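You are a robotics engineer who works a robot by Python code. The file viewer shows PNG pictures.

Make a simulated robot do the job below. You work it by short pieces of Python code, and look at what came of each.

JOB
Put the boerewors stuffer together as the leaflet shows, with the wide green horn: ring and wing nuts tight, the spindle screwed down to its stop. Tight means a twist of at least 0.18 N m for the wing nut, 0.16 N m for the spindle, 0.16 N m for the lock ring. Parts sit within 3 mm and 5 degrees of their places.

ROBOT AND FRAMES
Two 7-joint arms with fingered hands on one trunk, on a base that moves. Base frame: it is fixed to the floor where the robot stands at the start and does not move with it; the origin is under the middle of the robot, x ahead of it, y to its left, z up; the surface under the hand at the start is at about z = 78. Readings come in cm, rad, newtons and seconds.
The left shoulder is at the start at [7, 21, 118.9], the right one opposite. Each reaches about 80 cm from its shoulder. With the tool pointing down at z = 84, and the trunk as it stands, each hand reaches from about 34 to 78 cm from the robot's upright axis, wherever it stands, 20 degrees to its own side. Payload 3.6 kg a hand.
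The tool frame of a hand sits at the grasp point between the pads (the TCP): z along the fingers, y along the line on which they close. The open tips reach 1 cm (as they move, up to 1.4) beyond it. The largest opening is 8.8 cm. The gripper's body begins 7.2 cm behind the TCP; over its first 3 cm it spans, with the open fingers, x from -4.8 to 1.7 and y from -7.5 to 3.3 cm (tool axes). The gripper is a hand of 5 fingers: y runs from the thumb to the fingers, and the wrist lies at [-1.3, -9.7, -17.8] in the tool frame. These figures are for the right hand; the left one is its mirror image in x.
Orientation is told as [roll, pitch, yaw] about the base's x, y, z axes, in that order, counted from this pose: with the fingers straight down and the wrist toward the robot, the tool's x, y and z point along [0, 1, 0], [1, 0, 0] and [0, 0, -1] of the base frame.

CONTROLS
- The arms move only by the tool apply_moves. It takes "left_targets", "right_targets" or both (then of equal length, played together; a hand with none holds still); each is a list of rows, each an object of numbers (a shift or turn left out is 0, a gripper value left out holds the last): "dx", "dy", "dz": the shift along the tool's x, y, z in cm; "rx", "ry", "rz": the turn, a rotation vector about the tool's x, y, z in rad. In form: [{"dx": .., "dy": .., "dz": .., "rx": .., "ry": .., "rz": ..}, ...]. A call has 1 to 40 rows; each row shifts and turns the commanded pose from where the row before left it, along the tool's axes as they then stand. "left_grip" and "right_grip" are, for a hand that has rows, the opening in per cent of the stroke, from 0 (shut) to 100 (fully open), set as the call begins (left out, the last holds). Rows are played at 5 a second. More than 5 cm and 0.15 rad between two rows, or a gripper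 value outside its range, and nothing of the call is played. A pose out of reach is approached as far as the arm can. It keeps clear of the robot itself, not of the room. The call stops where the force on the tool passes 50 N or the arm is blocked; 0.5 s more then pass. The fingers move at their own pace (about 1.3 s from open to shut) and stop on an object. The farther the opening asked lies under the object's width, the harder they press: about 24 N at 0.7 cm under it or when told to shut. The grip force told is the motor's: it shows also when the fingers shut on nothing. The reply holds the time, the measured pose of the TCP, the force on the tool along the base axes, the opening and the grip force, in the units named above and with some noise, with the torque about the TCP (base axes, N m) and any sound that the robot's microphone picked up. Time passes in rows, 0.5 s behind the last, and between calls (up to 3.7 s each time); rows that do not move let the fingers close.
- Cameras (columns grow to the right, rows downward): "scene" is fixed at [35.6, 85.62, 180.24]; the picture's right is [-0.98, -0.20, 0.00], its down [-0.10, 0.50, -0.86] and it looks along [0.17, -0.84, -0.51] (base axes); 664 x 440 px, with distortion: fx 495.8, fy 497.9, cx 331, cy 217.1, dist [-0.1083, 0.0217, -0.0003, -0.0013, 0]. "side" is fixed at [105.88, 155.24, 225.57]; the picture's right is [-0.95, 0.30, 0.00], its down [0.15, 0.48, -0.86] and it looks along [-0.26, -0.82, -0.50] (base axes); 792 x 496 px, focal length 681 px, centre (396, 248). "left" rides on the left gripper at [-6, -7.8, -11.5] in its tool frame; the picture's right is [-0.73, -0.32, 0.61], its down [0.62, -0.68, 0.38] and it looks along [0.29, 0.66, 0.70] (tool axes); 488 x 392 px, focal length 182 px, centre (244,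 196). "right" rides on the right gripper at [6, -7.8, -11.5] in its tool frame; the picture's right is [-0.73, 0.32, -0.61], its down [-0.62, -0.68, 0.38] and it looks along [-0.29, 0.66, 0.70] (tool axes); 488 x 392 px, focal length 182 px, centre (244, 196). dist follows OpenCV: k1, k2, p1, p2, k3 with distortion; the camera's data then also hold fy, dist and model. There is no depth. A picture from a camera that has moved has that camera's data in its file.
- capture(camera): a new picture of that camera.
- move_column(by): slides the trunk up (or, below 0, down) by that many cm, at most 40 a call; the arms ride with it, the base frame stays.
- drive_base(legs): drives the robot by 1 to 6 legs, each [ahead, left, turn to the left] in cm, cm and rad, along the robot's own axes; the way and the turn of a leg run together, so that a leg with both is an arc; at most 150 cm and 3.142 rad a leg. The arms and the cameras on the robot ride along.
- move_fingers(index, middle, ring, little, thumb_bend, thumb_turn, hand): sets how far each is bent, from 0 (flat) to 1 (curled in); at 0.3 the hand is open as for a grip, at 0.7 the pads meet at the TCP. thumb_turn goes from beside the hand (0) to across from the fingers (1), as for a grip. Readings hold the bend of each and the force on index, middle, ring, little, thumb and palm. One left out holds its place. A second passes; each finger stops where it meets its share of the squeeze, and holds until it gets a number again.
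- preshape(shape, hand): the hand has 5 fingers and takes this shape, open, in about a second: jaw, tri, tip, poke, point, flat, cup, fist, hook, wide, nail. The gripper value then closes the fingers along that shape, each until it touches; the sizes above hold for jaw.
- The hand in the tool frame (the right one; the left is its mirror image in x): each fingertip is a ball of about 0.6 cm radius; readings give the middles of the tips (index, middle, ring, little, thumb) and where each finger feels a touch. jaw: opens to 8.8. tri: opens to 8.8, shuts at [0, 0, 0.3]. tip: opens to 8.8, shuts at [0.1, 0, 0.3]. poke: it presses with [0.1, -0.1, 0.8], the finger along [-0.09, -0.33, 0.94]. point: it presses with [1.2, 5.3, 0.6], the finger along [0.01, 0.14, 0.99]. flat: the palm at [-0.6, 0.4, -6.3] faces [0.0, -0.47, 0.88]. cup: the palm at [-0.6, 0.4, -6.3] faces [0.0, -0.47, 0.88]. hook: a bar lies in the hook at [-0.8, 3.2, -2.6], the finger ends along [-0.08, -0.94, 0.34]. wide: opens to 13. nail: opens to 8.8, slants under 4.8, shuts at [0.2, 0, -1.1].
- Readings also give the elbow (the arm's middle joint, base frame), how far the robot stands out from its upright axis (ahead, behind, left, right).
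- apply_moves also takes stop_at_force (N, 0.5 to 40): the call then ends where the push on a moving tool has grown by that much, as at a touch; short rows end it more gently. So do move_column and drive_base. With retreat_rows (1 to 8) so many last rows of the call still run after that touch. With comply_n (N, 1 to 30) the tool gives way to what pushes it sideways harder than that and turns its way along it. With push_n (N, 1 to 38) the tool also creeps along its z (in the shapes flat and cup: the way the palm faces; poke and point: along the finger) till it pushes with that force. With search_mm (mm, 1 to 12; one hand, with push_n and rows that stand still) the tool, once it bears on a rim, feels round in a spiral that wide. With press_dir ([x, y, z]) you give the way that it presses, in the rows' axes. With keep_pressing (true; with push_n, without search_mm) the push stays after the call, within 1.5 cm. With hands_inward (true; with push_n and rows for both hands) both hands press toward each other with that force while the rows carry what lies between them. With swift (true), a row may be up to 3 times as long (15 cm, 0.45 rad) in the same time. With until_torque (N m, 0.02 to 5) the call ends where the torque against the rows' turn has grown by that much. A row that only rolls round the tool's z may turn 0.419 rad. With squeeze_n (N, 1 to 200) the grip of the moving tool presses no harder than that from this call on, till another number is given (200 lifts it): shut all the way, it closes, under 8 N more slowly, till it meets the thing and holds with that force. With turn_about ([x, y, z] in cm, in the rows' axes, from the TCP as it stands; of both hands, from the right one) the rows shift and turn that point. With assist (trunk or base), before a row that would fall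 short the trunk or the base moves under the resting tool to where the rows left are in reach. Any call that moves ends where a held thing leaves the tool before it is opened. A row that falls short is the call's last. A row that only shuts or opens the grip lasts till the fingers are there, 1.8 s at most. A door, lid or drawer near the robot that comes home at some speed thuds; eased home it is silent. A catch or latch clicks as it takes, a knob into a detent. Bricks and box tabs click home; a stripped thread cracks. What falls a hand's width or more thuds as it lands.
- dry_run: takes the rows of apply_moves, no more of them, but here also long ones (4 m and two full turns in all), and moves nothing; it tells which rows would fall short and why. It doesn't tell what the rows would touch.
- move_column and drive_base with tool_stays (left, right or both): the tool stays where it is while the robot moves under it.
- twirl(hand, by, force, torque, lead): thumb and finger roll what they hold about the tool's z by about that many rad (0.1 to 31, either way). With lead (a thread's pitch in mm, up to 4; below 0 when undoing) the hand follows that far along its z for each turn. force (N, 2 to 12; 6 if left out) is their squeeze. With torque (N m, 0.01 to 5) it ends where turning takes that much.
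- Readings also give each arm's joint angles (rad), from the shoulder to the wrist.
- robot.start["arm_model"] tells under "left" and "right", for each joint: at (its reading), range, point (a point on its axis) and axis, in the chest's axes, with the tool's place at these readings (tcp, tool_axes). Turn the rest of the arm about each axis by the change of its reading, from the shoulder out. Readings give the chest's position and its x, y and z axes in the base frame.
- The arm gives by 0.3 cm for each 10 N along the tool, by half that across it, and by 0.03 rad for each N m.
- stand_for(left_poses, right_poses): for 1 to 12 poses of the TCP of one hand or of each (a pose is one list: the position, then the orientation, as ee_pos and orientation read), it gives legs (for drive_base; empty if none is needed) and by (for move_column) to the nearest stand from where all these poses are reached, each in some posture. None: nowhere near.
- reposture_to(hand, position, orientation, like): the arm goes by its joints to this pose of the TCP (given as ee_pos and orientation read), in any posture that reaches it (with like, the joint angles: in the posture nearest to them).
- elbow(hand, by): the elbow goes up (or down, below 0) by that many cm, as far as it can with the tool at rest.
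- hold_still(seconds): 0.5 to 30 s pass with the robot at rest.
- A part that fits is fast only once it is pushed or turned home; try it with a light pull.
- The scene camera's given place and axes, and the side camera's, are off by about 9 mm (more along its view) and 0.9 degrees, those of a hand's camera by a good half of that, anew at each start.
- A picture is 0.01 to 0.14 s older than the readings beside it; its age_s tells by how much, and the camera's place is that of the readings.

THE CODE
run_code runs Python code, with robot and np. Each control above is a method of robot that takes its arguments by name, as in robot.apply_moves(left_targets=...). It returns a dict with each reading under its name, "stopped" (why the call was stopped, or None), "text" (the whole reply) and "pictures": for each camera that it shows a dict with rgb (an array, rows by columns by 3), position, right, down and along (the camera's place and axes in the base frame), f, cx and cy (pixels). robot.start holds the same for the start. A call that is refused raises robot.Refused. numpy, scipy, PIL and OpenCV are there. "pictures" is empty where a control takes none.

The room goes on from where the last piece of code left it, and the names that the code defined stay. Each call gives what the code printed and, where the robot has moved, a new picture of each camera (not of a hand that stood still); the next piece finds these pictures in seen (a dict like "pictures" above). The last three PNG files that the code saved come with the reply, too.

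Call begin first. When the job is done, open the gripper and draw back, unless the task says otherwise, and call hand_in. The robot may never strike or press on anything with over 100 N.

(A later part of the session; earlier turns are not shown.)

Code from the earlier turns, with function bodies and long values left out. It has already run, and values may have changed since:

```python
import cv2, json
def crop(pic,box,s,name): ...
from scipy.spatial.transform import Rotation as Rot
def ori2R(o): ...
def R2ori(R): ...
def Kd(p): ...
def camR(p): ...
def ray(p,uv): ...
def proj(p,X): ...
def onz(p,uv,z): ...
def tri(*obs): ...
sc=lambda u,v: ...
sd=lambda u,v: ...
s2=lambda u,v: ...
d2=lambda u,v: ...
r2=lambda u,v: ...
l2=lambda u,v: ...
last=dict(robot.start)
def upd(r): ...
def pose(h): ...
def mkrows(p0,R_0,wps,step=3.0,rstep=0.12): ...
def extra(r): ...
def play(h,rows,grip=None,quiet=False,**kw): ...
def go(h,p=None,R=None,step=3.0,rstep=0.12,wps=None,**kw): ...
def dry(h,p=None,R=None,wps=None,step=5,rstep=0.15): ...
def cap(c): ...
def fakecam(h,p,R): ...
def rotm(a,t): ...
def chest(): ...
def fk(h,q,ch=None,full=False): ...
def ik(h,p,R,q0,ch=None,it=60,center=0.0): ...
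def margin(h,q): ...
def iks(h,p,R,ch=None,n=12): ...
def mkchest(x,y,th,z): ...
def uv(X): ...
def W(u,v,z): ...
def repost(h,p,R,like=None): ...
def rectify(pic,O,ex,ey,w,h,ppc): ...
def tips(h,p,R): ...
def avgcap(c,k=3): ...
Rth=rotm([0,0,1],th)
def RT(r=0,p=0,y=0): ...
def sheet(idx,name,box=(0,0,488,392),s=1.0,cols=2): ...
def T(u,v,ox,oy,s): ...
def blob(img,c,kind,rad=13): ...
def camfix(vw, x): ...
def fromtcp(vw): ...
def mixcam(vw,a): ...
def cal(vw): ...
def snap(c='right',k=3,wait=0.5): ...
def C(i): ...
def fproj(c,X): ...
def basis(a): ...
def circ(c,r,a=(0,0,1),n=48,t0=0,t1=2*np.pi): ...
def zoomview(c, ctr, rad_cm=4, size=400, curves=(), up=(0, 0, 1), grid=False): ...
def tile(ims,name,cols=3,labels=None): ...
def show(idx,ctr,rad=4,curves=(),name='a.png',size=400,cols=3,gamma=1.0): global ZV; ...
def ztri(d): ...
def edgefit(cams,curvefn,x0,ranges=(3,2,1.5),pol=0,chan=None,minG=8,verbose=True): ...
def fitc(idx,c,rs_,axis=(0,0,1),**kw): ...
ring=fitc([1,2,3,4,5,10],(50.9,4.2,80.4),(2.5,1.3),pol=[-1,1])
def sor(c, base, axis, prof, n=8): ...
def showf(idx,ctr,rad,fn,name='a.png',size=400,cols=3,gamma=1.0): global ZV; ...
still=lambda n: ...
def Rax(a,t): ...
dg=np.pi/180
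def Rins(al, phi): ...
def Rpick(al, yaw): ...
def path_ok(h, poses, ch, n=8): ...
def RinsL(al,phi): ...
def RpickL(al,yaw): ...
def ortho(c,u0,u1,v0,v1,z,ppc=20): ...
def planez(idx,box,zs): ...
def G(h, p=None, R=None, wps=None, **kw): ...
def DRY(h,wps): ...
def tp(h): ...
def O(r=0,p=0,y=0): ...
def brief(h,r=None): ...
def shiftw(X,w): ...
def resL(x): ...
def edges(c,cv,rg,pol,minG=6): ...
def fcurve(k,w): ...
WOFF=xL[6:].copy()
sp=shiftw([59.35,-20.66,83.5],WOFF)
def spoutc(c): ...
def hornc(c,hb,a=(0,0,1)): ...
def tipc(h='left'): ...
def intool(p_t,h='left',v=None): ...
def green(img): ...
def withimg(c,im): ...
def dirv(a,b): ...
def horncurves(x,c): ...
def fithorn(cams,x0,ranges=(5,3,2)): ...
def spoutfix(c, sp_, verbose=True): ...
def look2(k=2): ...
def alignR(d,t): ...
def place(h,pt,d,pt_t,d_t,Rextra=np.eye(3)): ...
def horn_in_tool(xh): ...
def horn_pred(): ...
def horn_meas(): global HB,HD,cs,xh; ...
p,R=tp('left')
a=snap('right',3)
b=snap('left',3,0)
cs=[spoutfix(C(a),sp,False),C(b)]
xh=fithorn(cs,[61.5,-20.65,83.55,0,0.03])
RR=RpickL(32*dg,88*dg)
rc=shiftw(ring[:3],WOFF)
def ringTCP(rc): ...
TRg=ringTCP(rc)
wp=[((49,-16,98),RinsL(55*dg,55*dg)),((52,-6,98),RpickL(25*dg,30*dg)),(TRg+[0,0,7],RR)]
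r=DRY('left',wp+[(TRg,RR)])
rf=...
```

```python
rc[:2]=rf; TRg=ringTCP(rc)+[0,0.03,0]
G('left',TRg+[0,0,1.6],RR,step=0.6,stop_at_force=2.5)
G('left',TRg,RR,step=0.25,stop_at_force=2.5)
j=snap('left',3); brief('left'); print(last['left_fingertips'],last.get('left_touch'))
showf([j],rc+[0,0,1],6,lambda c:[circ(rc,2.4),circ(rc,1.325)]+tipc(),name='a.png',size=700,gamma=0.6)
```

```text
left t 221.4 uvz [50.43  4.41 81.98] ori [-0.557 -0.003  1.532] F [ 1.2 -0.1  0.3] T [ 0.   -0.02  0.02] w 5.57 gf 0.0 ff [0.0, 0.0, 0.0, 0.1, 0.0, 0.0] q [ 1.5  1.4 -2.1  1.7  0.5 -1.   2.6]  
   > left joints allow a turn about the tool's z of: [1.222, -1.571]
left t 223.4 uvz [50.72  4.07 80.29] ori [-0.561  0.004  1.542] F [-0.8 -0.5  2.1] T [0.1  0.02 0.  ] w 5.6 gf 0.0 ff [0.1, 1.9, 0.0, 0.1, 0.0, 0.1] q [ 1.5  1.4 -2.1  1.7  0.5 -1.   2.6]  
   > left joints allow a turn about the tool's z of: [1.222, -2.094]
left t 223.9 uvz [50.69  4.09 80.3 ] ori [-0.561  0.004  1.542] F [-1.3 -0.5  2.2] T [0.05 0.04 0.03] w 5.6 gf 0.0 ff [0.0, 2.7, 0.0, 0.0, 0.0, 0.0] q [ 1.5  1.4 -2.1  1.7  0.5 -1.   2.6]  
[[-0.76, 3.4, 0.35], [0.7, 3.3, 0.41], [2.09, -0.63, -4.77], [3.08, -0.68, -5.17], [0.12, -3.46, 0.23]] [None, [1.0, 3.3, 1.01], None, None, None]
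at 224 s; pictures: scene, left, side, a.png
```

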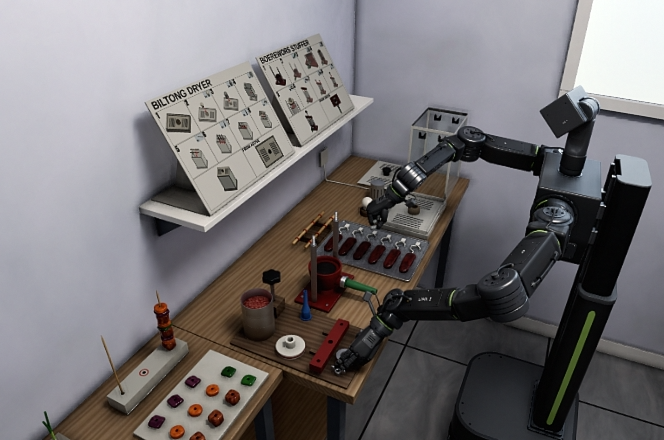

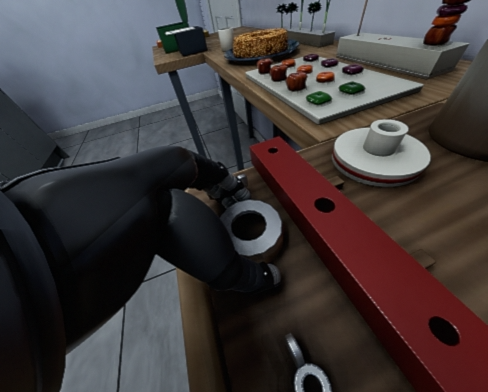

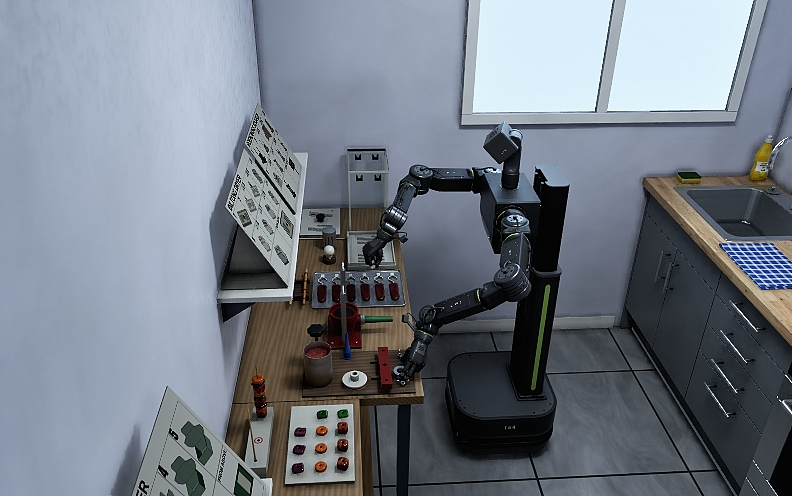

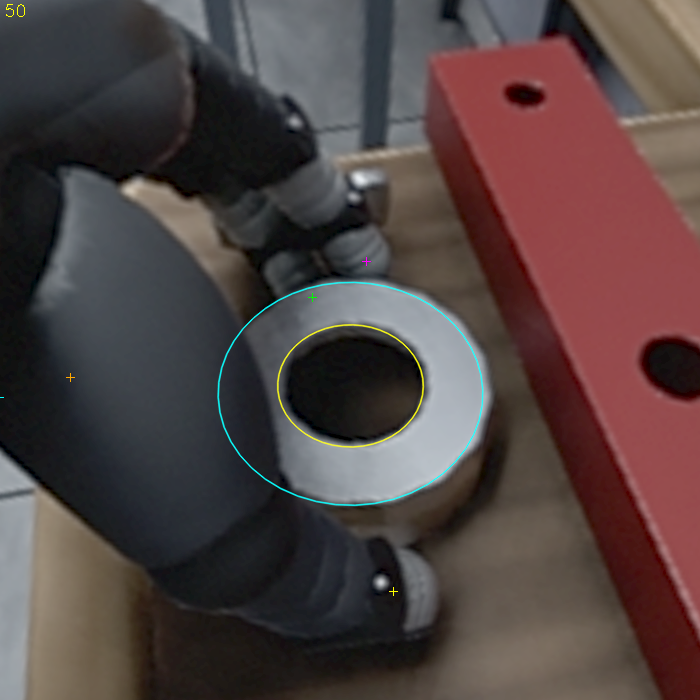

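```python
def rel(h,d=(0,0,0),step=0.5,Q=None,rstep=0.1,**kw):
    p,R=tp(h); return G(h,p+np.array(d,float),None if Q is None else Q@R,step=step,rstep=rstep,**kw)
rel('left',(-0.08,0.1,0.12))
play('left',still(8),grip=0,squeeze_n=6)
print(last['left_fingertips'],last.get('left_touch'))
play('left',still(3),grip=0,squeeze_n=11)
print(last['left_fingertips'],last.get('left_touch'))
j0=snap('left',3,0); pg,Rg=tp('left')
rel('left',(0,0,2.5),step=0.4)
j=snap('left',3)
p,R=tp('left'); RT_=Rg.T@(rc-pg); RA_=Rg.T@np.array([0,0,1.])
def ringc(top,ax): return [circ(top,2.4,ax),circ(top,1.325,ax),circ(top-1.9*np.array(ax),2.45,ax)]
tile([zoomview(C(j0),rc,4.5,600,ringc(rc,(0,0,1)))['ov'],zoomview(C(j),p+R@RT_,4.5,600,ringc(p+R@RT_,R@RA_))['ov']],'a.png',2)
```

```text
left t 224.5 uvz [50.58  4.22 80.33] ori [-0.561  0.006  1.542] F [-1.   0.8 -0.1] T [ 0.02 -0.01 -0.02] w 5.65 gf 0.1 ff [0.1, 0.1, 0.0, 0.1, 0.1, 0.0] q [ 1.5  1.4 -2.1  1.7  0.5 -1.   2.6]  
   > left joints allow a turn about the tool's z of: [1.222, -2.094]
left t 226.8 uvz [50.57  4.21 80.38] ori [-0.561  0.006  1.542] F [0.5 1.2 1.7] T [0.03 0.01 0.02] w 4.47 gf 6.2 ff [2.8, 3.3, 0.0, 0.0, 5.5, 0.0] q [ 1.5  1.4 -2.1  1.7  0.5 -1.   2.6]  
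   > left joints allow a turn about the tool's z of: [1.222, -2.094]
[[-0.67, 2.64, 0.24], [0.75, 2.79, 0.35], [2.09, -0.51, -5.43], [3.02, -0.6, -5.75], [-0.03, -3.09, 0.14]] [[-0.63, 2.23, 0.38], [0.61, 2.38, 0.36], None, None, [-0.1, -2.61, 0.31]]
left t 227.5 uvz [50.57  4.2  80.38] ori [-0.561  0.006  1.542] F [-0.4  0.4  0.2] T [ 0.02  0.01 -0.02] w 4.36 gf 10.5 ff [5.1, 5.3, 0.1, 0.1, 9.9, 0.0] q [ 1.5  1.4 -2.1  1.7  0.5 -1.   2.6]  
   > left joints allow a turn about the tool's z of: [1.222, -2.094]
[[-0.67, 2.64, 0.24], [0.75, 2.79, 0.35], [2.07, -0.33, -5.51], [3.16, -0.43, -5.95], [-0.08, -3.03, 0.35]] [[-0.57, 2.36, 0.41], [0.65, 2.44, 0.34], None, None, [-0.11, -2.59, 0.26]]
left t 229.4 uvz [50.49  4.11 82.74] ori [-0.56   0.008  1.541] F [ 0.2  0.7 -1.6] T [0.01 0.02 0.03] w 4.36 gf 11.3 ff [4.9, 5.0, 0.1, 0.0, 9.8, 0.0] q [ 1.5  1.5 -2.   1.8  0.5 -1.   2.5]  
   > left joints allow a turn about the tool's z of: [1.222, -1.92]
at 230 s; pictures: scene, left, side, a.png
```

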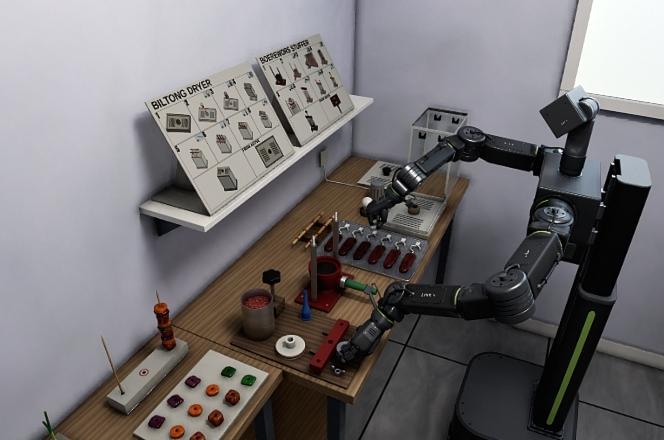

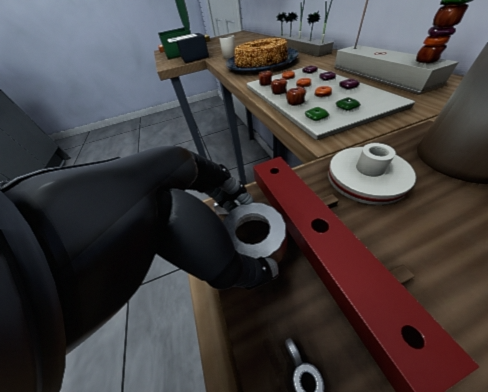

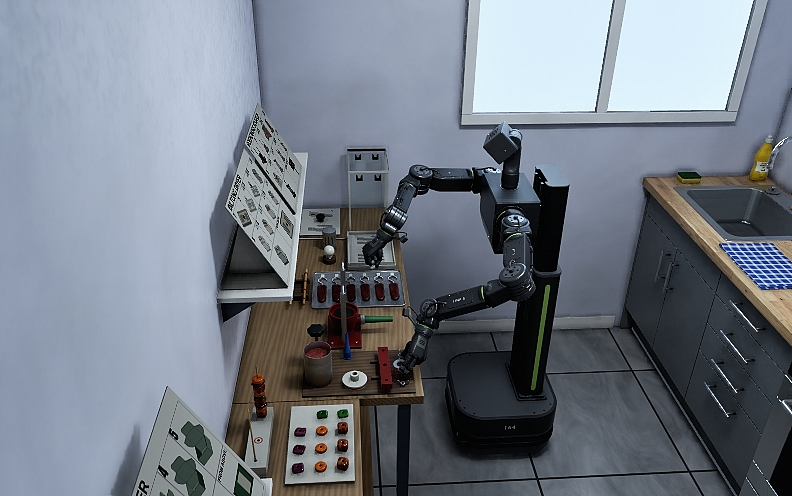

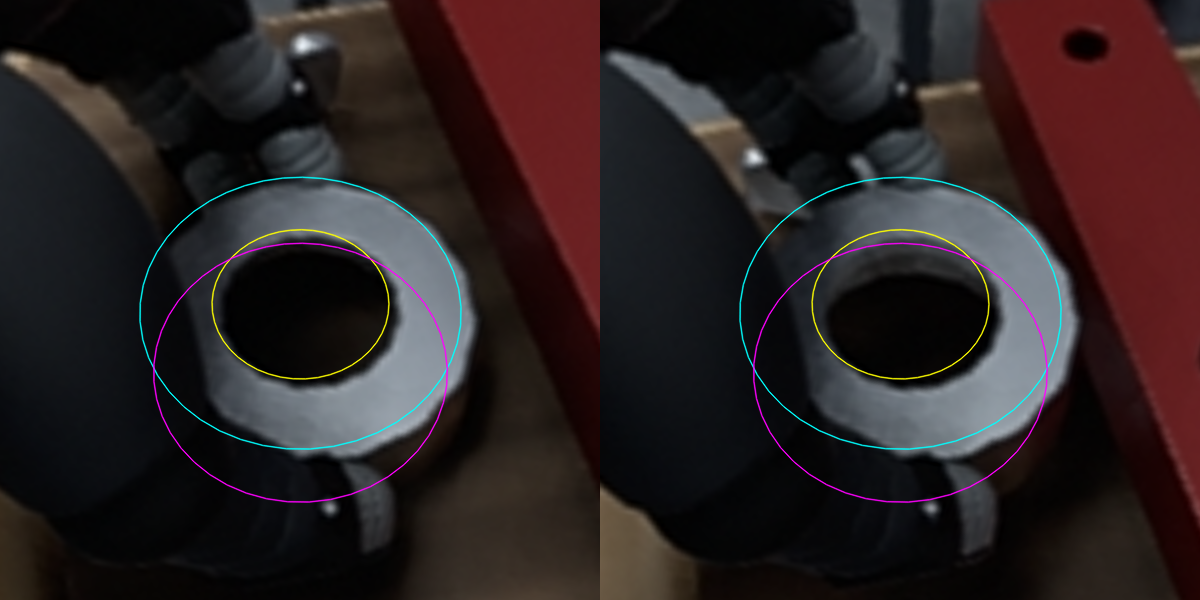

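```python
rel('right',(-3,-1,0),step=1.5,quiet=True)
RIr=RinsL(32*dg,12*dg)
p,R=tp('left')
wp=[(p+[0,0,8],None),((50,-6,97),RpickL(25*dg,30*dg)),((48,-16,97),RinsL(60*dg,45*dg)),((47,-20.6,91),RIr),((47.5,-20.6,83.7),RIr)]
r=DRY('left',wp+[((62,-20.6,83.6),RIr),((62,-20.6,83.6),RinsL(32*dg,55*dg))])
if 'every row' in r['text']:
    G('left',wps=wp[:-1],step=2.5,rstep=0.13)
    G('left',wps=wp[-1:],step=1.5,stop_at_force=4)
    a=snap('right',3); b=snap('left',3,0)
    p,R=tp('left')
    RT_=RT_+Rg.T@np.array([0.15,-0.1,0])
    showf([a,b],p+R@RT_+[2,0,0],6,lambda c:ringc(p+R@RT_,R@RA_)+hornc(c,xh[:3],-dirv(*xh[3:]))[:1],name='a.png',size=700,gamma=0.7)
```

```text
21 rows: ['every row is in reach']
left t 239.4 uvz [ 46.92 -20.61  90.82] ori [ 1.015  0.214 -1.567] F [-0.   0.2 -0.5] T [ 0.02 -0.01  0.02] w 4.23 gf 10.8 ff [5.2, 4.9, 0.0, 0.0, 9.3, 0.0] q [ 1.5  1.7 -1.9  2.2  1.3 -0.3 -1.4]  
   > left joints allow a turn about the tool's z of: [2.094, -0.175]
left t 242.9 uvz [ 47.51 -20.66  83.76] ori [ 1.009  0.211 -1.58 ] F [ 0.3 -0.7 -0.8] T [-0.    0.01  0.01] w 4.23 gf 10.9 ff [5.2, 5.0, 0.0, 0.1, 9.2, 0.1] q [ 1.3  1.5 -1.9  2.1  0.8 -0.1 -1. ]  
   > left joints allow a turn about the tool's z of: [0.0, 0.0]
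at 243 s; pictures: scene, right, left, side, a.png
```

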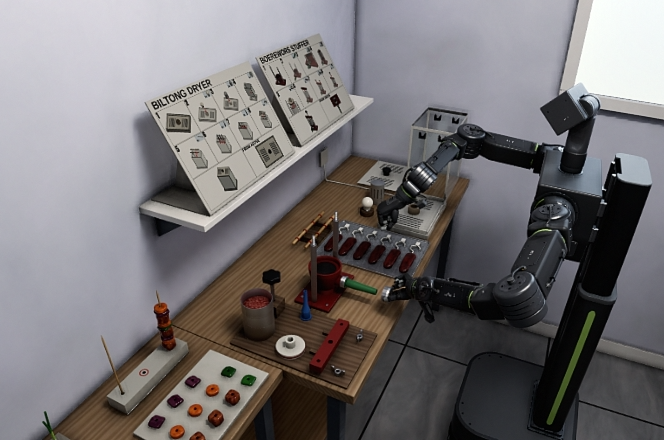

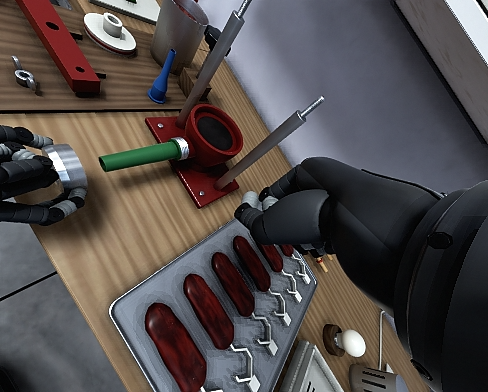

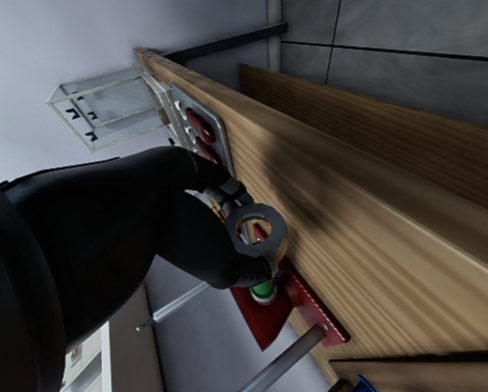

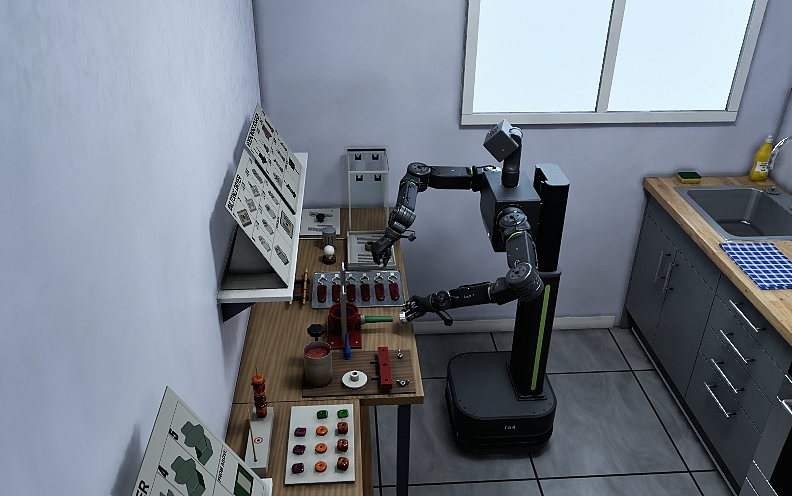

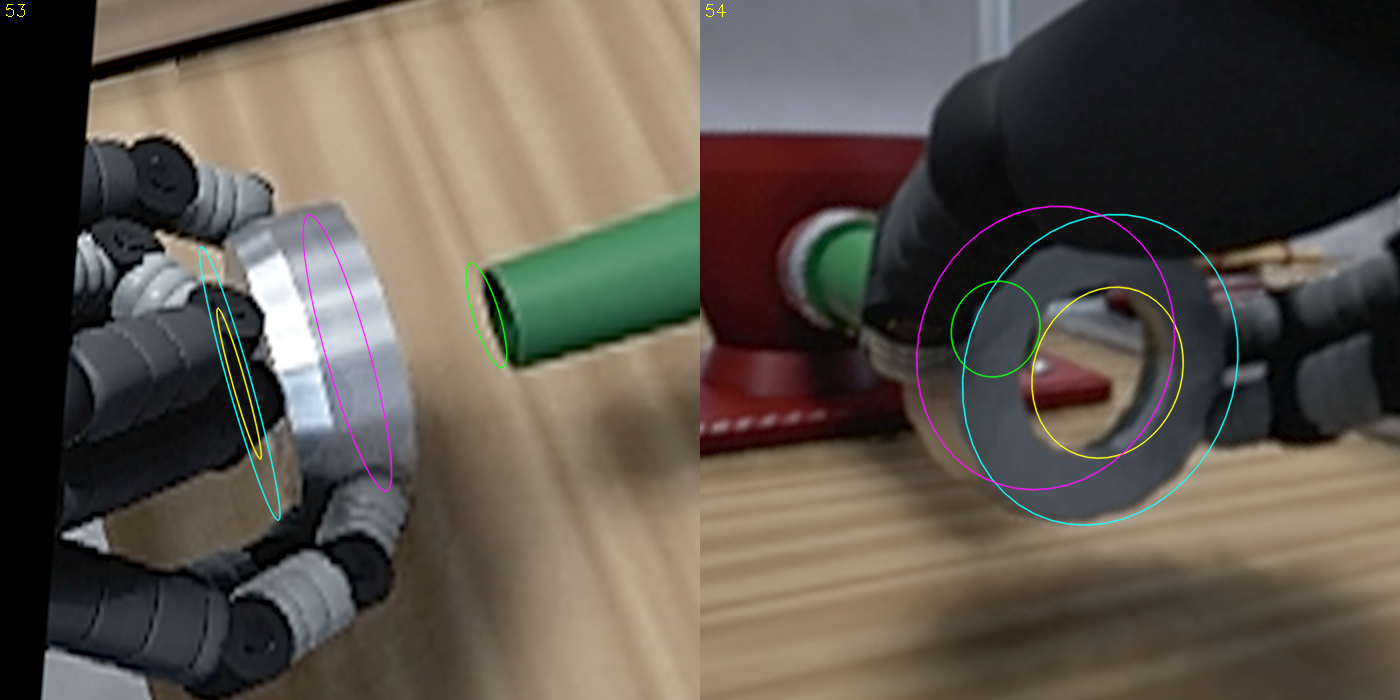

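```python
XH=np.array([61.53,-20.645,83.57,0,0.005])
def hornfix(c,hs=(0.9,9.8),verbose=True):
    # shift camera across its line of sight so that the seated horn (silhouette and tip) meets the picture
    d=XH[:3]-[6,0,0]-c['position']; e1,e2,_=basis(d)
    def cv_(x,cm):
        b_=XH[:3]+x[0]*e1+x[1]*e2; a_=-dirv(*XH[3:])
        prof=[(h_,np.interp(h_,[0,2.6,10],[1.25,1.25,0.95])) for h_ in np.linspace(hs[0],hs[1],3)]
        out=sor(cm,b_,a_,prof,n=10)
        if hs[1]>9: out.append(circ(b_+10*a_,0.93,a_,n=30))
        if hs[0]<1: out.append(circ(b_+0.12*a_,1.68,a_,n=30))
        return out
    x=edgefit([withimg(c,cv2.GaussianBlur(green(c['rgb']),(0,0),0.6))],cv_,[0,0],ranges=(4,2.5,1.5),minG=20,verbose=verbose)
    q=dict(c); q['position']=c['position']-x[0]*e1-x[1]*e2; return q
def ringcur(x,c):
    d=dirv(x[3],x[4]); top=x[:3]
    if c['h']=='left': return [circ(top,1.325,d,n=40),circ(top,2.40,d,n=60),circ(top+1.9*d,2.48,d,n=30),circ(top+0.6*d,1.325,d,n=20)]
    return [circ(top,2.40,d,n=50),circ(top+1.9*d,2.48,d,n=70),circ(top+0.8*d,2.45,d,n=40)]
cs=[hornfix(C(a)),C(b)]
d0=-(R@RA_); x0=np.r_[p+R@RT_+[0.25,0.1,0],d0[1]/d0[0],d0[2]/d0[0]]; print(x0)
xr=edgefit(cs,ringcur,x0,ranges=(3,2,1.5),minG=14)
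showf(cs,xr[:3]+[2,0,0],5,lambda c:ringcur(xr,c)[:3]+hornc(c,XH[:3],-dirv(*XH[3:]))[:1],name='a.png',size=700,gamma=0.7)
print(last['left_fingertips'],last.get('left_touch'))
```

```text
fit [-0.282  0.096] n 81 mad px 0.27
[ 47.327 -20.467  83.55   -0.015  -0.002]
  fit [ 47.192 -20.393  83.593   0.003  -0.032] n 135 mad px 0.35
[[-0.81, 2.68, 0.24], [0.69, 2.75, 0.43], [2.26, -0.38, -5.58], [3.1, -0.38, -5.86], [-0.03, -2.93, 0.21]] [[-0.58, 2.42, 0.33], [0.63, 2.38, 0.43], None, None, [0.01, -2.53, 0.34]]
at 243 s; pictures: a.png
```

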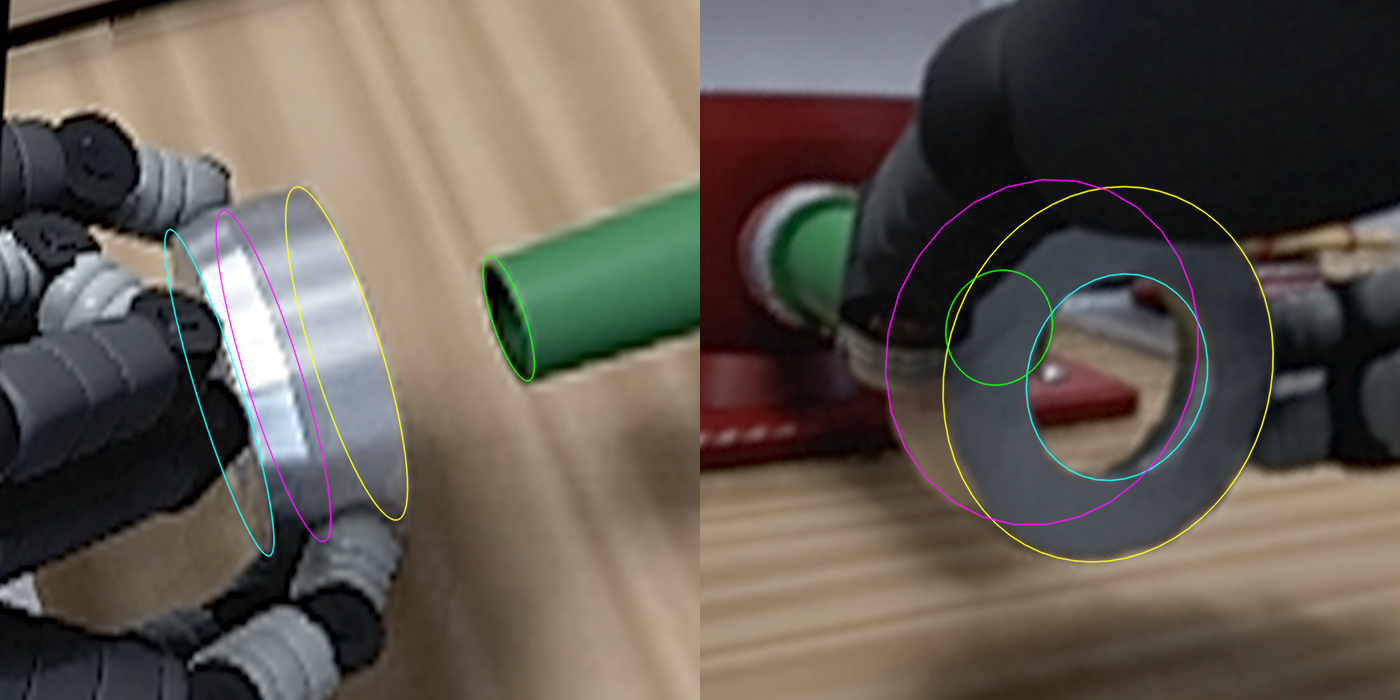

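```python
p,R=tp('left'); RB=R.T@(xr[:3]-p); RD=R.T@dirv(*xr[3:])
def ring_pred():
    p,R=tp('left'); d=R@RD; return np.r_[p+R@RB,d[1]/d[0],d[2]/d[0]]
def ring_meas(hs,name='a.png'):
    global xr,cs,a,b
    a=snap('right',3); b=snap('left',3,0)
    cs=[hornfix(C(a),hs),C(b)]
    xr=edgefit(cs,ringcur,ring_pred(),ranges=(3,2,1.5),minG=14)
    showf(cs,xr[:3]+[1,0,0],5,lambda c:ringcur(xr,c)[:3]+hornc(c,XH[:3],-dirv(*XH[3:]))[:1],name=name,size=600,gamma=0.7)
pt,Rt=place('left',xr[:3],dirv(xr[3],-0.02),(48.2,-20.64,83.53),(1,0,0))
G('left',wps=[(pt,Rt),(pt+[5,0,0],Rt)],step=0.4,stop_at_force=2.5)
ring_meas((0.9,5))
```

```text
left t 247.2 uvz [ 53.62 -20.87  83.64] ori [ 1.031  0.21  -1.573] F [-0.5  0.1 -0.9] T [-0.02 -0.    0.03] w 4.25 gf 10.6 ff [5.4, 5.4, 0.0, 0.0, 9.7, 0.0] q [ 1.5  1.3 -2.1  1.9  0.9 -0.  -1. ]  
   > left joints allow a turn about the tool's z of: [2.443, 0.0]
  fit [-0.236  0.08 ] n 63 mad px 0.25
  fit [ 53.37  -20.598  83.435  -0.003   0.018] n 151 mad px 0.49
at 248 s; pictures: scene, left, side, a.png
```

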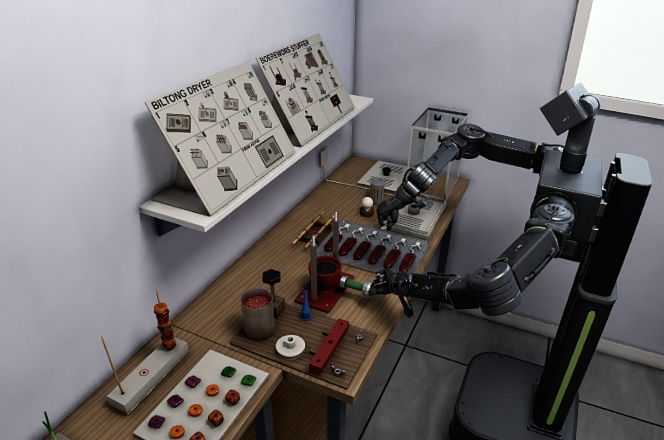

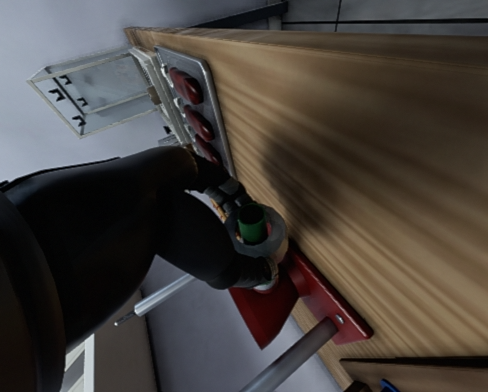

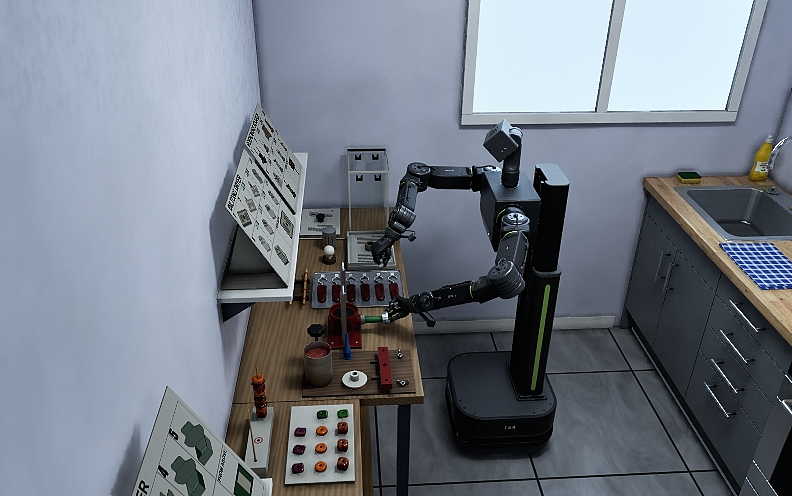

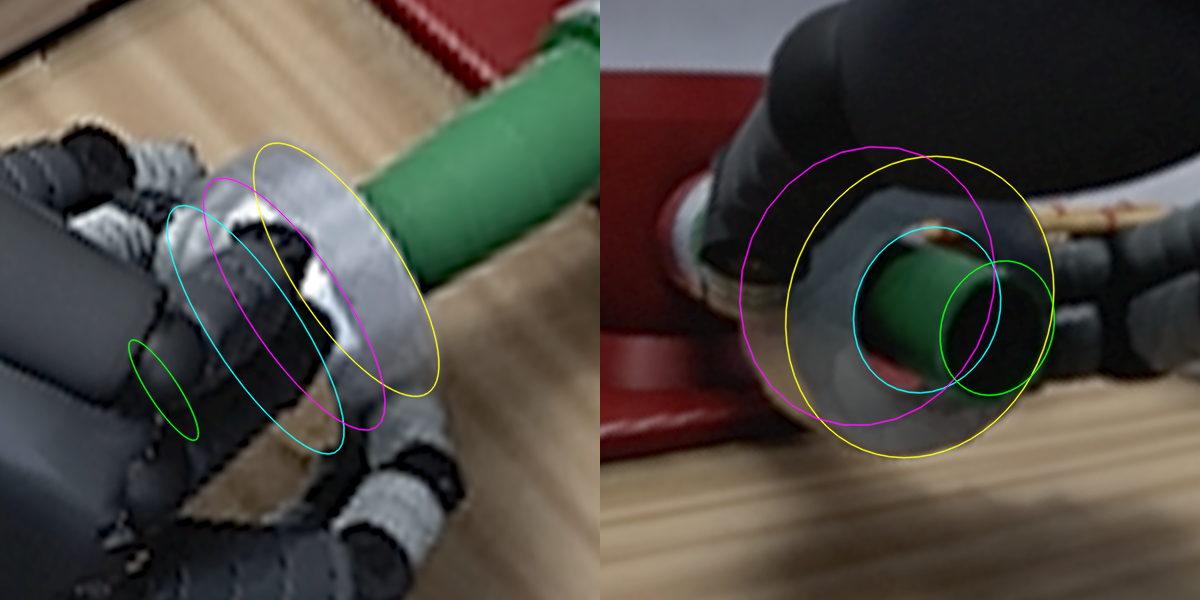

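```python
rel('right',(4,-2,-2),step=1.5,quiet=True)
p,R=tp('left')
r=G('left',wps=[(p+[0.4,0,0.08],None),(p+[4.5,0,0.08],None)],step=0.35,stop_at_force=3)
print(r.get('left_mean force'))
if not r['stopped']:
    r=rel('left',(3.0,0,0),step=0.15,stop_at_force=3)
r=play('left',still(4)); print('mean',Rth.T@np.array(r['left_mean force']))
a=snap('right',3); b=snap('left',3,0); xr=ring_pred(); print(xr)
showf([a,b],xr[:3]+[1,0,0],5,lambda c:ringcur(xr,c)[:2],name='a.png',size=600,gamma=0.7)
```

```text
left t 252.2 uvz [ 58.1  -20.85  83.95] ori [ 1.029  0.211 -1.574] F [-0.4  0.2 -1.1] T [-0.    0.05  0.02] w 4.21 gf 11.3 ff [5.7, 4.7, 0.1, 0.1, 9.5, 0.1] q [ 1.7  1.2 -2.3  1.8  1.   0.1 -0.9]  
   > left joints allow a turn about the tool's z of: [0.175, -3.84]
None
left t 255.9 uvz [ 60.35 -20.77  84.  ] ori [ 1.032  0.212 -1.574] F [-1.2 -0.3 -3.5] T [-0.03 -0.06  0.06] w 4.16 gf 10.8 ff [4.9, 4.8, 0.1, 0.1, 9.3, 0.0] q [ 1.7  1.1 -2.4  1.7  1.   0.1 -0.8] STOP stopped in row 16 (left hand): the force on the tool changed by as much as was asked; the commanded pose now lies on the row's line, as far along as the tool got
   > left joints allow a turn about the tool's z of: [0.175, -4.014]
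   > stopped in row 16 (left hand): the force on the tool changed by as much as was asked; the commanded pose now lies on the row's line, as far along as the tool got
left t 256.8 uvz [ 60.34 -20.76  84.  ] ori [ 1.032  0.212 -1.572] F [-1.3 -0.2 -2.8] T [-0.05 -0.01  0.11] w 4.17 gf 11.1 ff [4.9, 5.2, 0.1, 0.0, 9.3, 0.0] q [ 1.7  1.1 -2.4  1.7  1.   0.1 -0.8]  
   > left joints allow a turn about the tool's z of: [0.175, -4.014]
mean [-0.264 -0.228 -3.07 ]
[ 60.027 -20.491  83.837   0.007  -0.009]
at 257 s; pictures: scene, right, left, side, a.png
```

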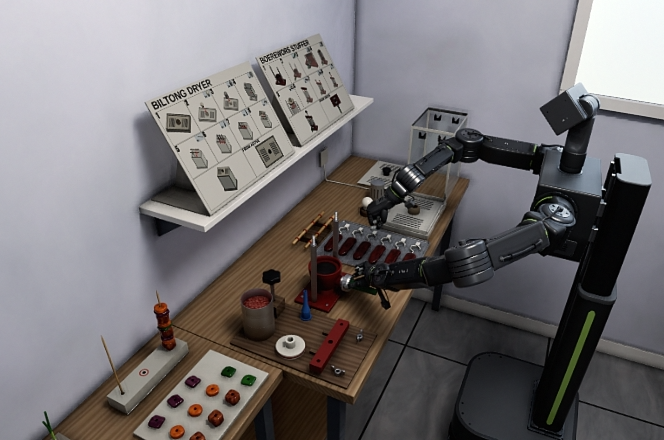

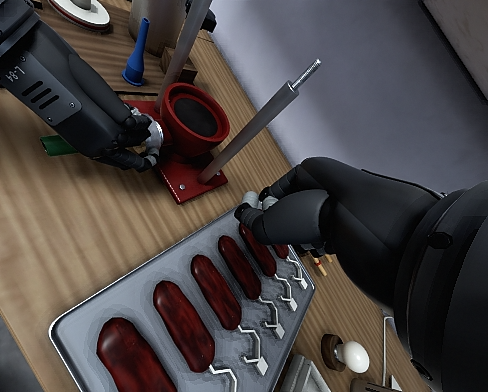

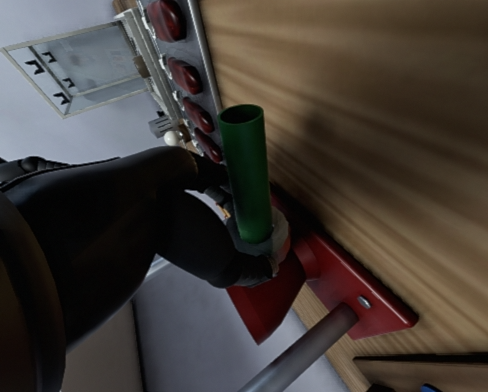

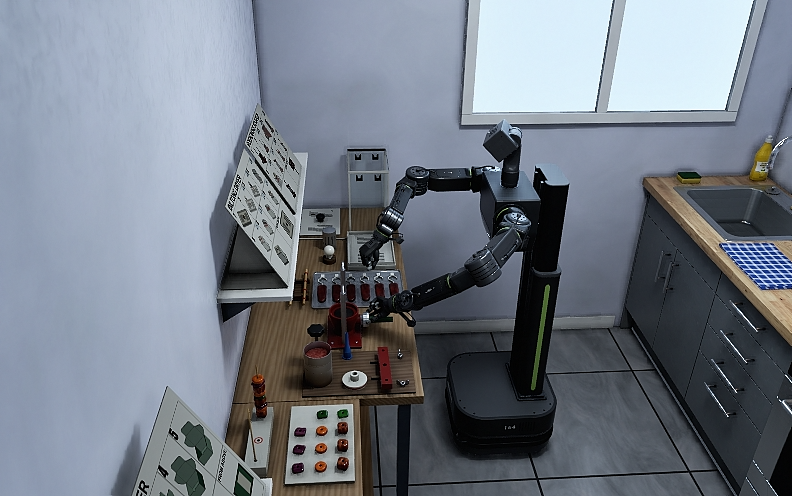

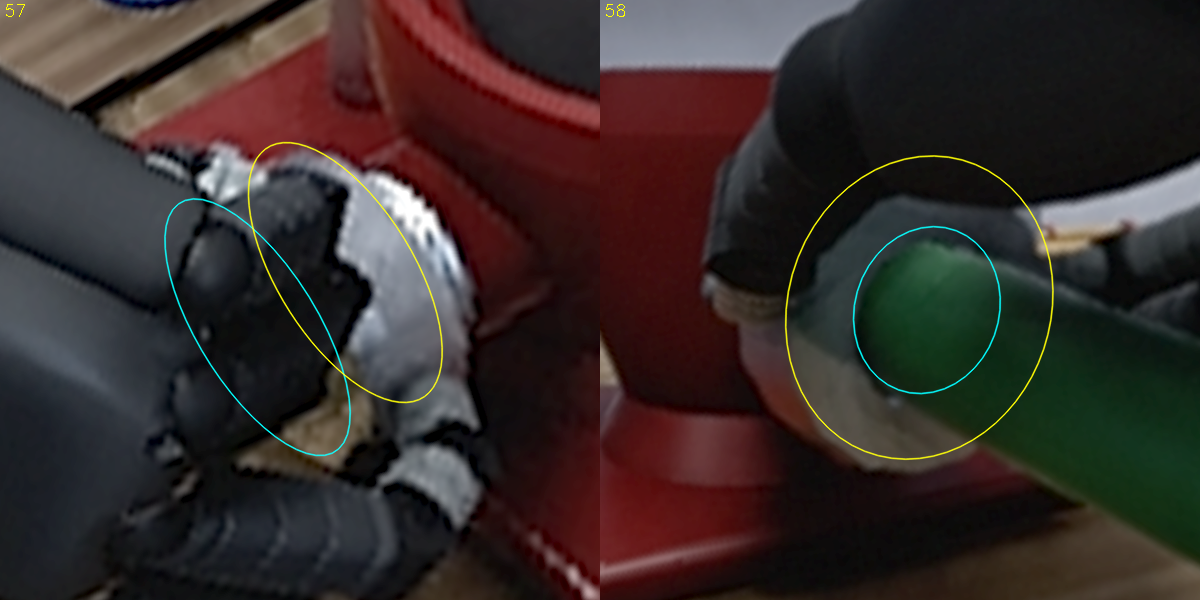

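```python
def mf(h,n=6):
    r=play(h,still(n),quiet=True); f=Rth.T@np.array(r[h+'_mean force']); print('   mean F',f.round(2),'uvz',tp(h)[0].round(2),'T',(Rth.T@last[h+'_wrist_torque']).round(2)); return f
rel('left',(0,-0.03,-0.2),quiet=True); mf('left')
r=rel('left',(1.2,0,0),step=0.08,stop_at_force=3); mf('left')
a=snap('right',3,0); b=snap('left',3,0); xr=ring_pred(); print(xr)
showf([a,b],xr[:3]+[1,0,0],5,lambda c:ringcur(xr,c)[:2],name='a.png',size=600,gamma=0.7)
```

```text
mean F [ 1.03  1.06 -0.6 ] uvz [ 60.32 -20.78  83.98] T [-0.01  0.01  0.11]
left t 260.2 uvz [ 60.29 -20.89  83.87] ori [ 1.031  0.21  -1.573] F [-0.1  2.1  0.4] T [ 0.05 -0.03  0.08] w 4.13 gf 10.5 ff [4.9, 4.2, 0.1, 0.0, 10.7, 0.0] q [ 1.7  1.1 -2.4  1.7  1.   0.1 -0.8] STOP stopped in row 3 (left hand): the force on the tool changed by as much as was asked; the commanded pose now lies on the row's line, as far along as the tool got
   > left joints allow a turn about the tool's z of: [0.175, -4.014]
   > stopped in row 3 (left hand): the force on the tool changed by as much as was asked; the commanded pose now lies on the row's line, as far along as the tool got
   mean F [-0.53  1.56  0.03] uvz [ 60.29 -20.89  83.87] T [0.01 0.02 0.13]
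[ 59.977 -20.627  83.706   0.006  -0.01 ]
at 262 s; pictures: scene, side, a.png
```

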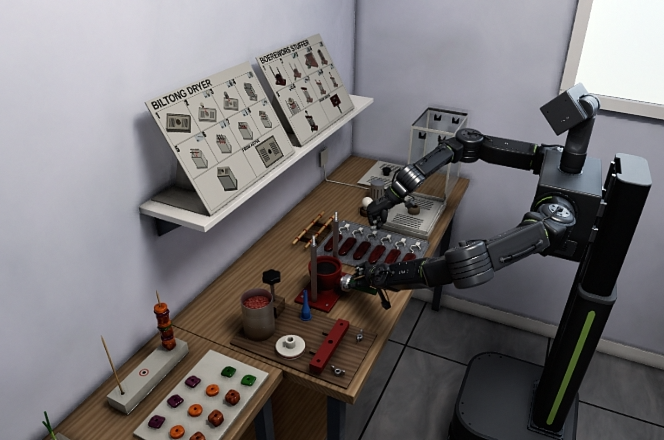

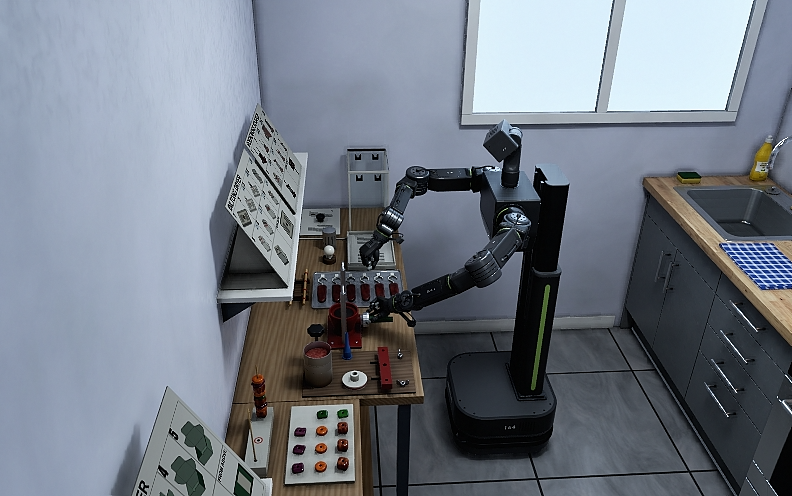

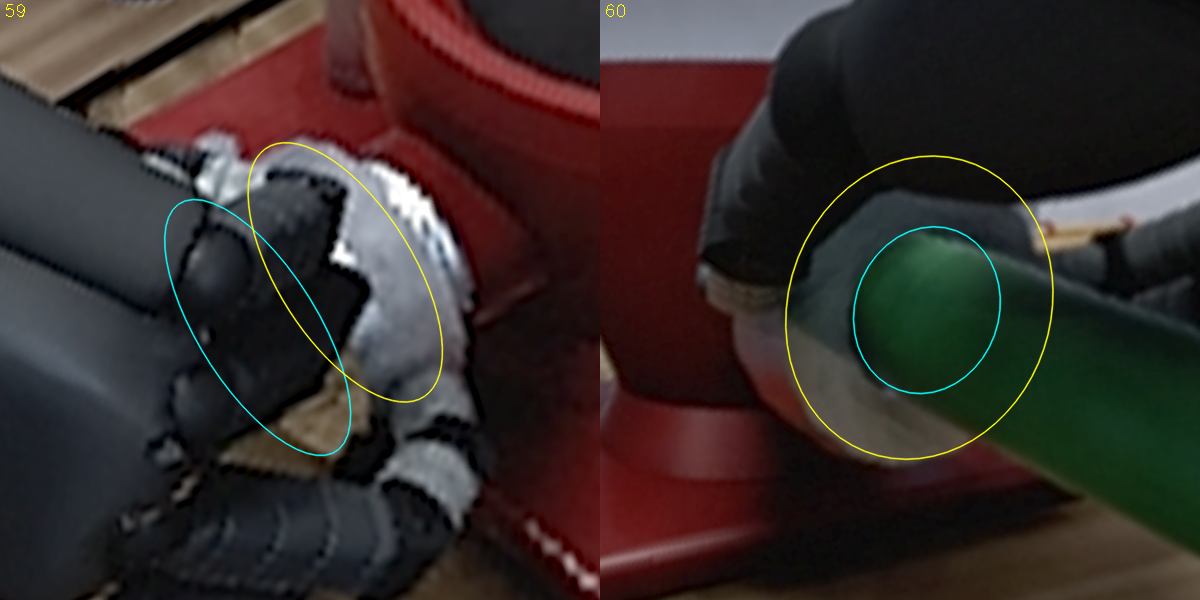

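```python
def turn(h,piv,axis,ang,rstep=0.05,lead=0.0,push=0.0,grip=None,quiet=False,**kw):
    # turn about the table-frame line (piv, axis); lead in cm a turn along axis
    p,R=tp(h); axis=np.array(axis,float); at=R.T@axis; pv=R.T@(np.array(piv)-p); pv=pv-(pv@at)*at
    n=int(np.ceil(abs(ang)/rstep)); da=ang/n; rows=[]
    for i in range(n):
        d=at*(lead*da/(2*np.pi)+(push/min(3,n) if i<3 else 0))
        rows.append(dict(dx=float(d[0]),dy=float(d[1]),dz=float(d[2]),rx=float(at[0]*da),ry=float(at[1]*da),rz=float(at[2]*da)))
    r=play(h,rows,grip=grip,quiet=quiet,turn_about=[float(x) for x in pv],**kw)
    p2,R2=tp(h); got=Rot.from_matrix(R2@R.T).as_rotvec()@axis
    r['got']=got; return r
def phiL():
    y=tp('left')[1][:,1]; return np.arctan2(-y[2],-y[1])/dg
rel('left',(0.05,0.06,0.0),quiet=True); mf('left')
p,R=tp('left')
r=turn('left',p+[0,0.25,-0.25],(1,0,0),40*dg,lead=0.26,push=0.06,until_torque=0.25); print(r['got']/dg,phiL()); mf('left')
a=snap('right',3,0); b=snap('left',3,0); xr=ring_pred(); print(xr)
showf([a,b],xr[:3]+[1,0,0],5,lambda c:[],name='a.png',size=600,gamma=0.7)
```

```text
mean F [-1.26  1.26  1.85] uvz [ 60.32 -20.88  83.85] T [0.01 0.03 0.08]
left t 266.5 uvz [ 60.36 -20.95  83.72] ori [ 1.03   0.905 -1.571] F [-3.5 -0.5  1. ] T [-0.05 -0.04  0.04] w 4.12 gf 10.6 ff [6.1, 5.1, 0.0, 0.0, 10.3, 0.1] q [ 1.6  1.  -2.1  1.8  0.6 -0.7 -0.9]  
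   > left joints allow a turn about the tool's z of: [1.571, -4.712]
39.82060429101134 51.85268103661789
   mean F [-3.11 -1.38  0.93] uvz [ 60.35 -20.93  83.72] T [-0.04 -0.04  0.05]
[ 60.036 -20.621  83.764   0.013  -0.003]
at 268 s; pictures: scene, left, side, a.png
```

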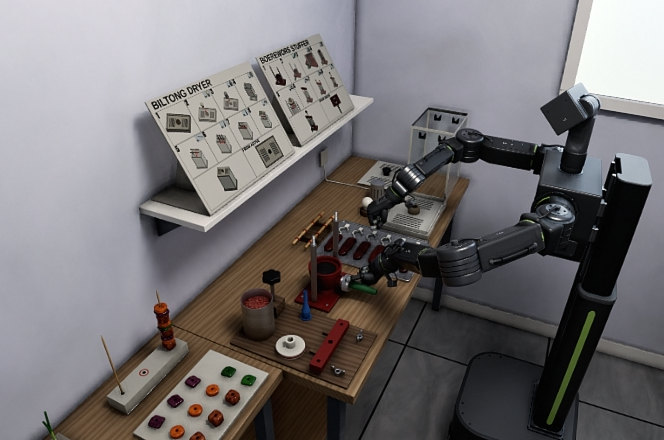

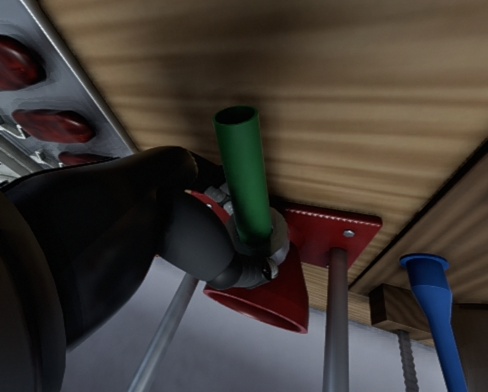

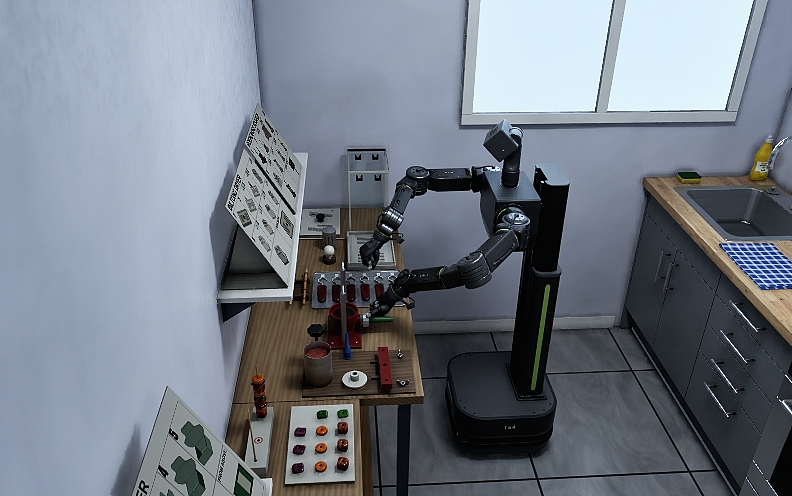

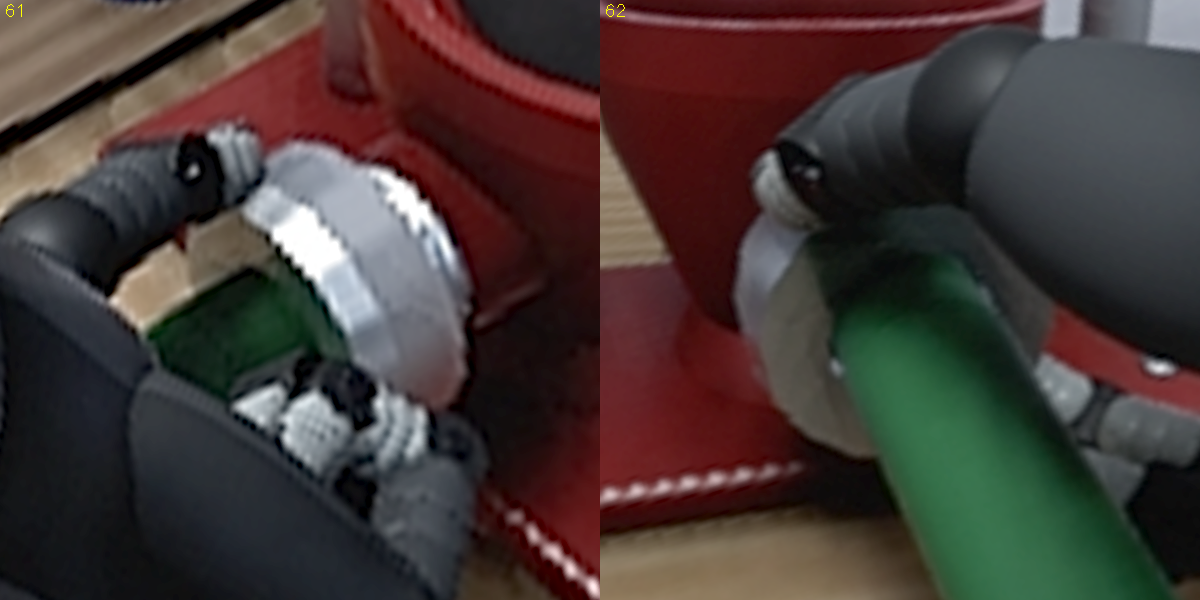

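```python
p,R=tp('left'); PVT=R.T@(Rax((1,0,0),40*dg)@np.array([0,0.25,-0.25])); print(PVT)
def pivL(): p,R=tp('left'); return p+R@PVT
tot=40
def ringstroke(f0=-15,f1=52,adv=0.0,tq=0.2,rstep=0.06,sq=11):
    global tot
    play('left',still(2),grip=64,quiet=True)
    r=turn('left',pivL(),(1,0,0),(f0-phiL())*dg,rstep=0.12,push=adv,stop_at_force=4,quiet=True)
    if r['stopped']: brief('left',r); return r
    play('left',still(4),grip=0,squeeze_n=sq,quiet=True)
    f=Rth.T@np.array(last['left_force']); tc=last.get('left_touch')
    r=turn('left',pivL(),(1,0,0),(f1-phiL())*dg,rstep=rstep,lead=0.26,until_torque=tq,quiet=True); tot+=r['got']/dg
    print('stroke: F at grip',f.round(1),'touch',[t for t in tc if t],'turned',round(r['got']/dg),'total',round(tot)); brief('left',r); return r
r=ringstroke(adv=0.25)
if not r['stopped']: r=ringstroke()
a=snap('right',3,0); b=snap('left',3,0)
showf([a,b],xr[:3]+[1,0,0],5,lambda c:[],name='a.png',size=600,gamma=0.7)
```

```text
[-0.254 -0.193  0.153]
stroke: F at grip [-0.2  0.4 -0.3] touch [[-0.54, 2.25, 0.42], [0.66, 2.24, 0.36], [-0.05, -2.68, 0.28]] turned 67 total 107
left t 279.1 uvz [ 60.74 -21.08  83.64] ori [ 1.029  0.906 -1.583] F [2.  0.6 0.5] T [-0.04  0.02 -0.01] w 4.25 gf 10.8 ff [4.6, 5.7, 0.0, 0.0, 10.8, 0.0] q [ 1.7  1.  -2.2  1.8  0.6 -0.6 -0.8]  
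stroke: F at grip [ 0.4 -0.2 -1.1] touch [[-0.56, 2.34, 0.41], [0.67, 2.37, 0.43], [0.03, -2.81, 0.25]] turned 67 total 173
left t 290.1 uvz [ 60.65 -20.86  83.58] ori [ 1.033  0.905 -1.576] F [1.3 1.6 1.2] T [-0.03  0.04 -0.03] w 4.3 gf 11.5 ff [4.3, 5.7, 0.1, 0.0, 11.4, 0.0] q [ 1.7  1.  -2.2  1.8  0.6 -0.6 -0.8]
at 290 s; pictures: scene, left, side, a.png
```

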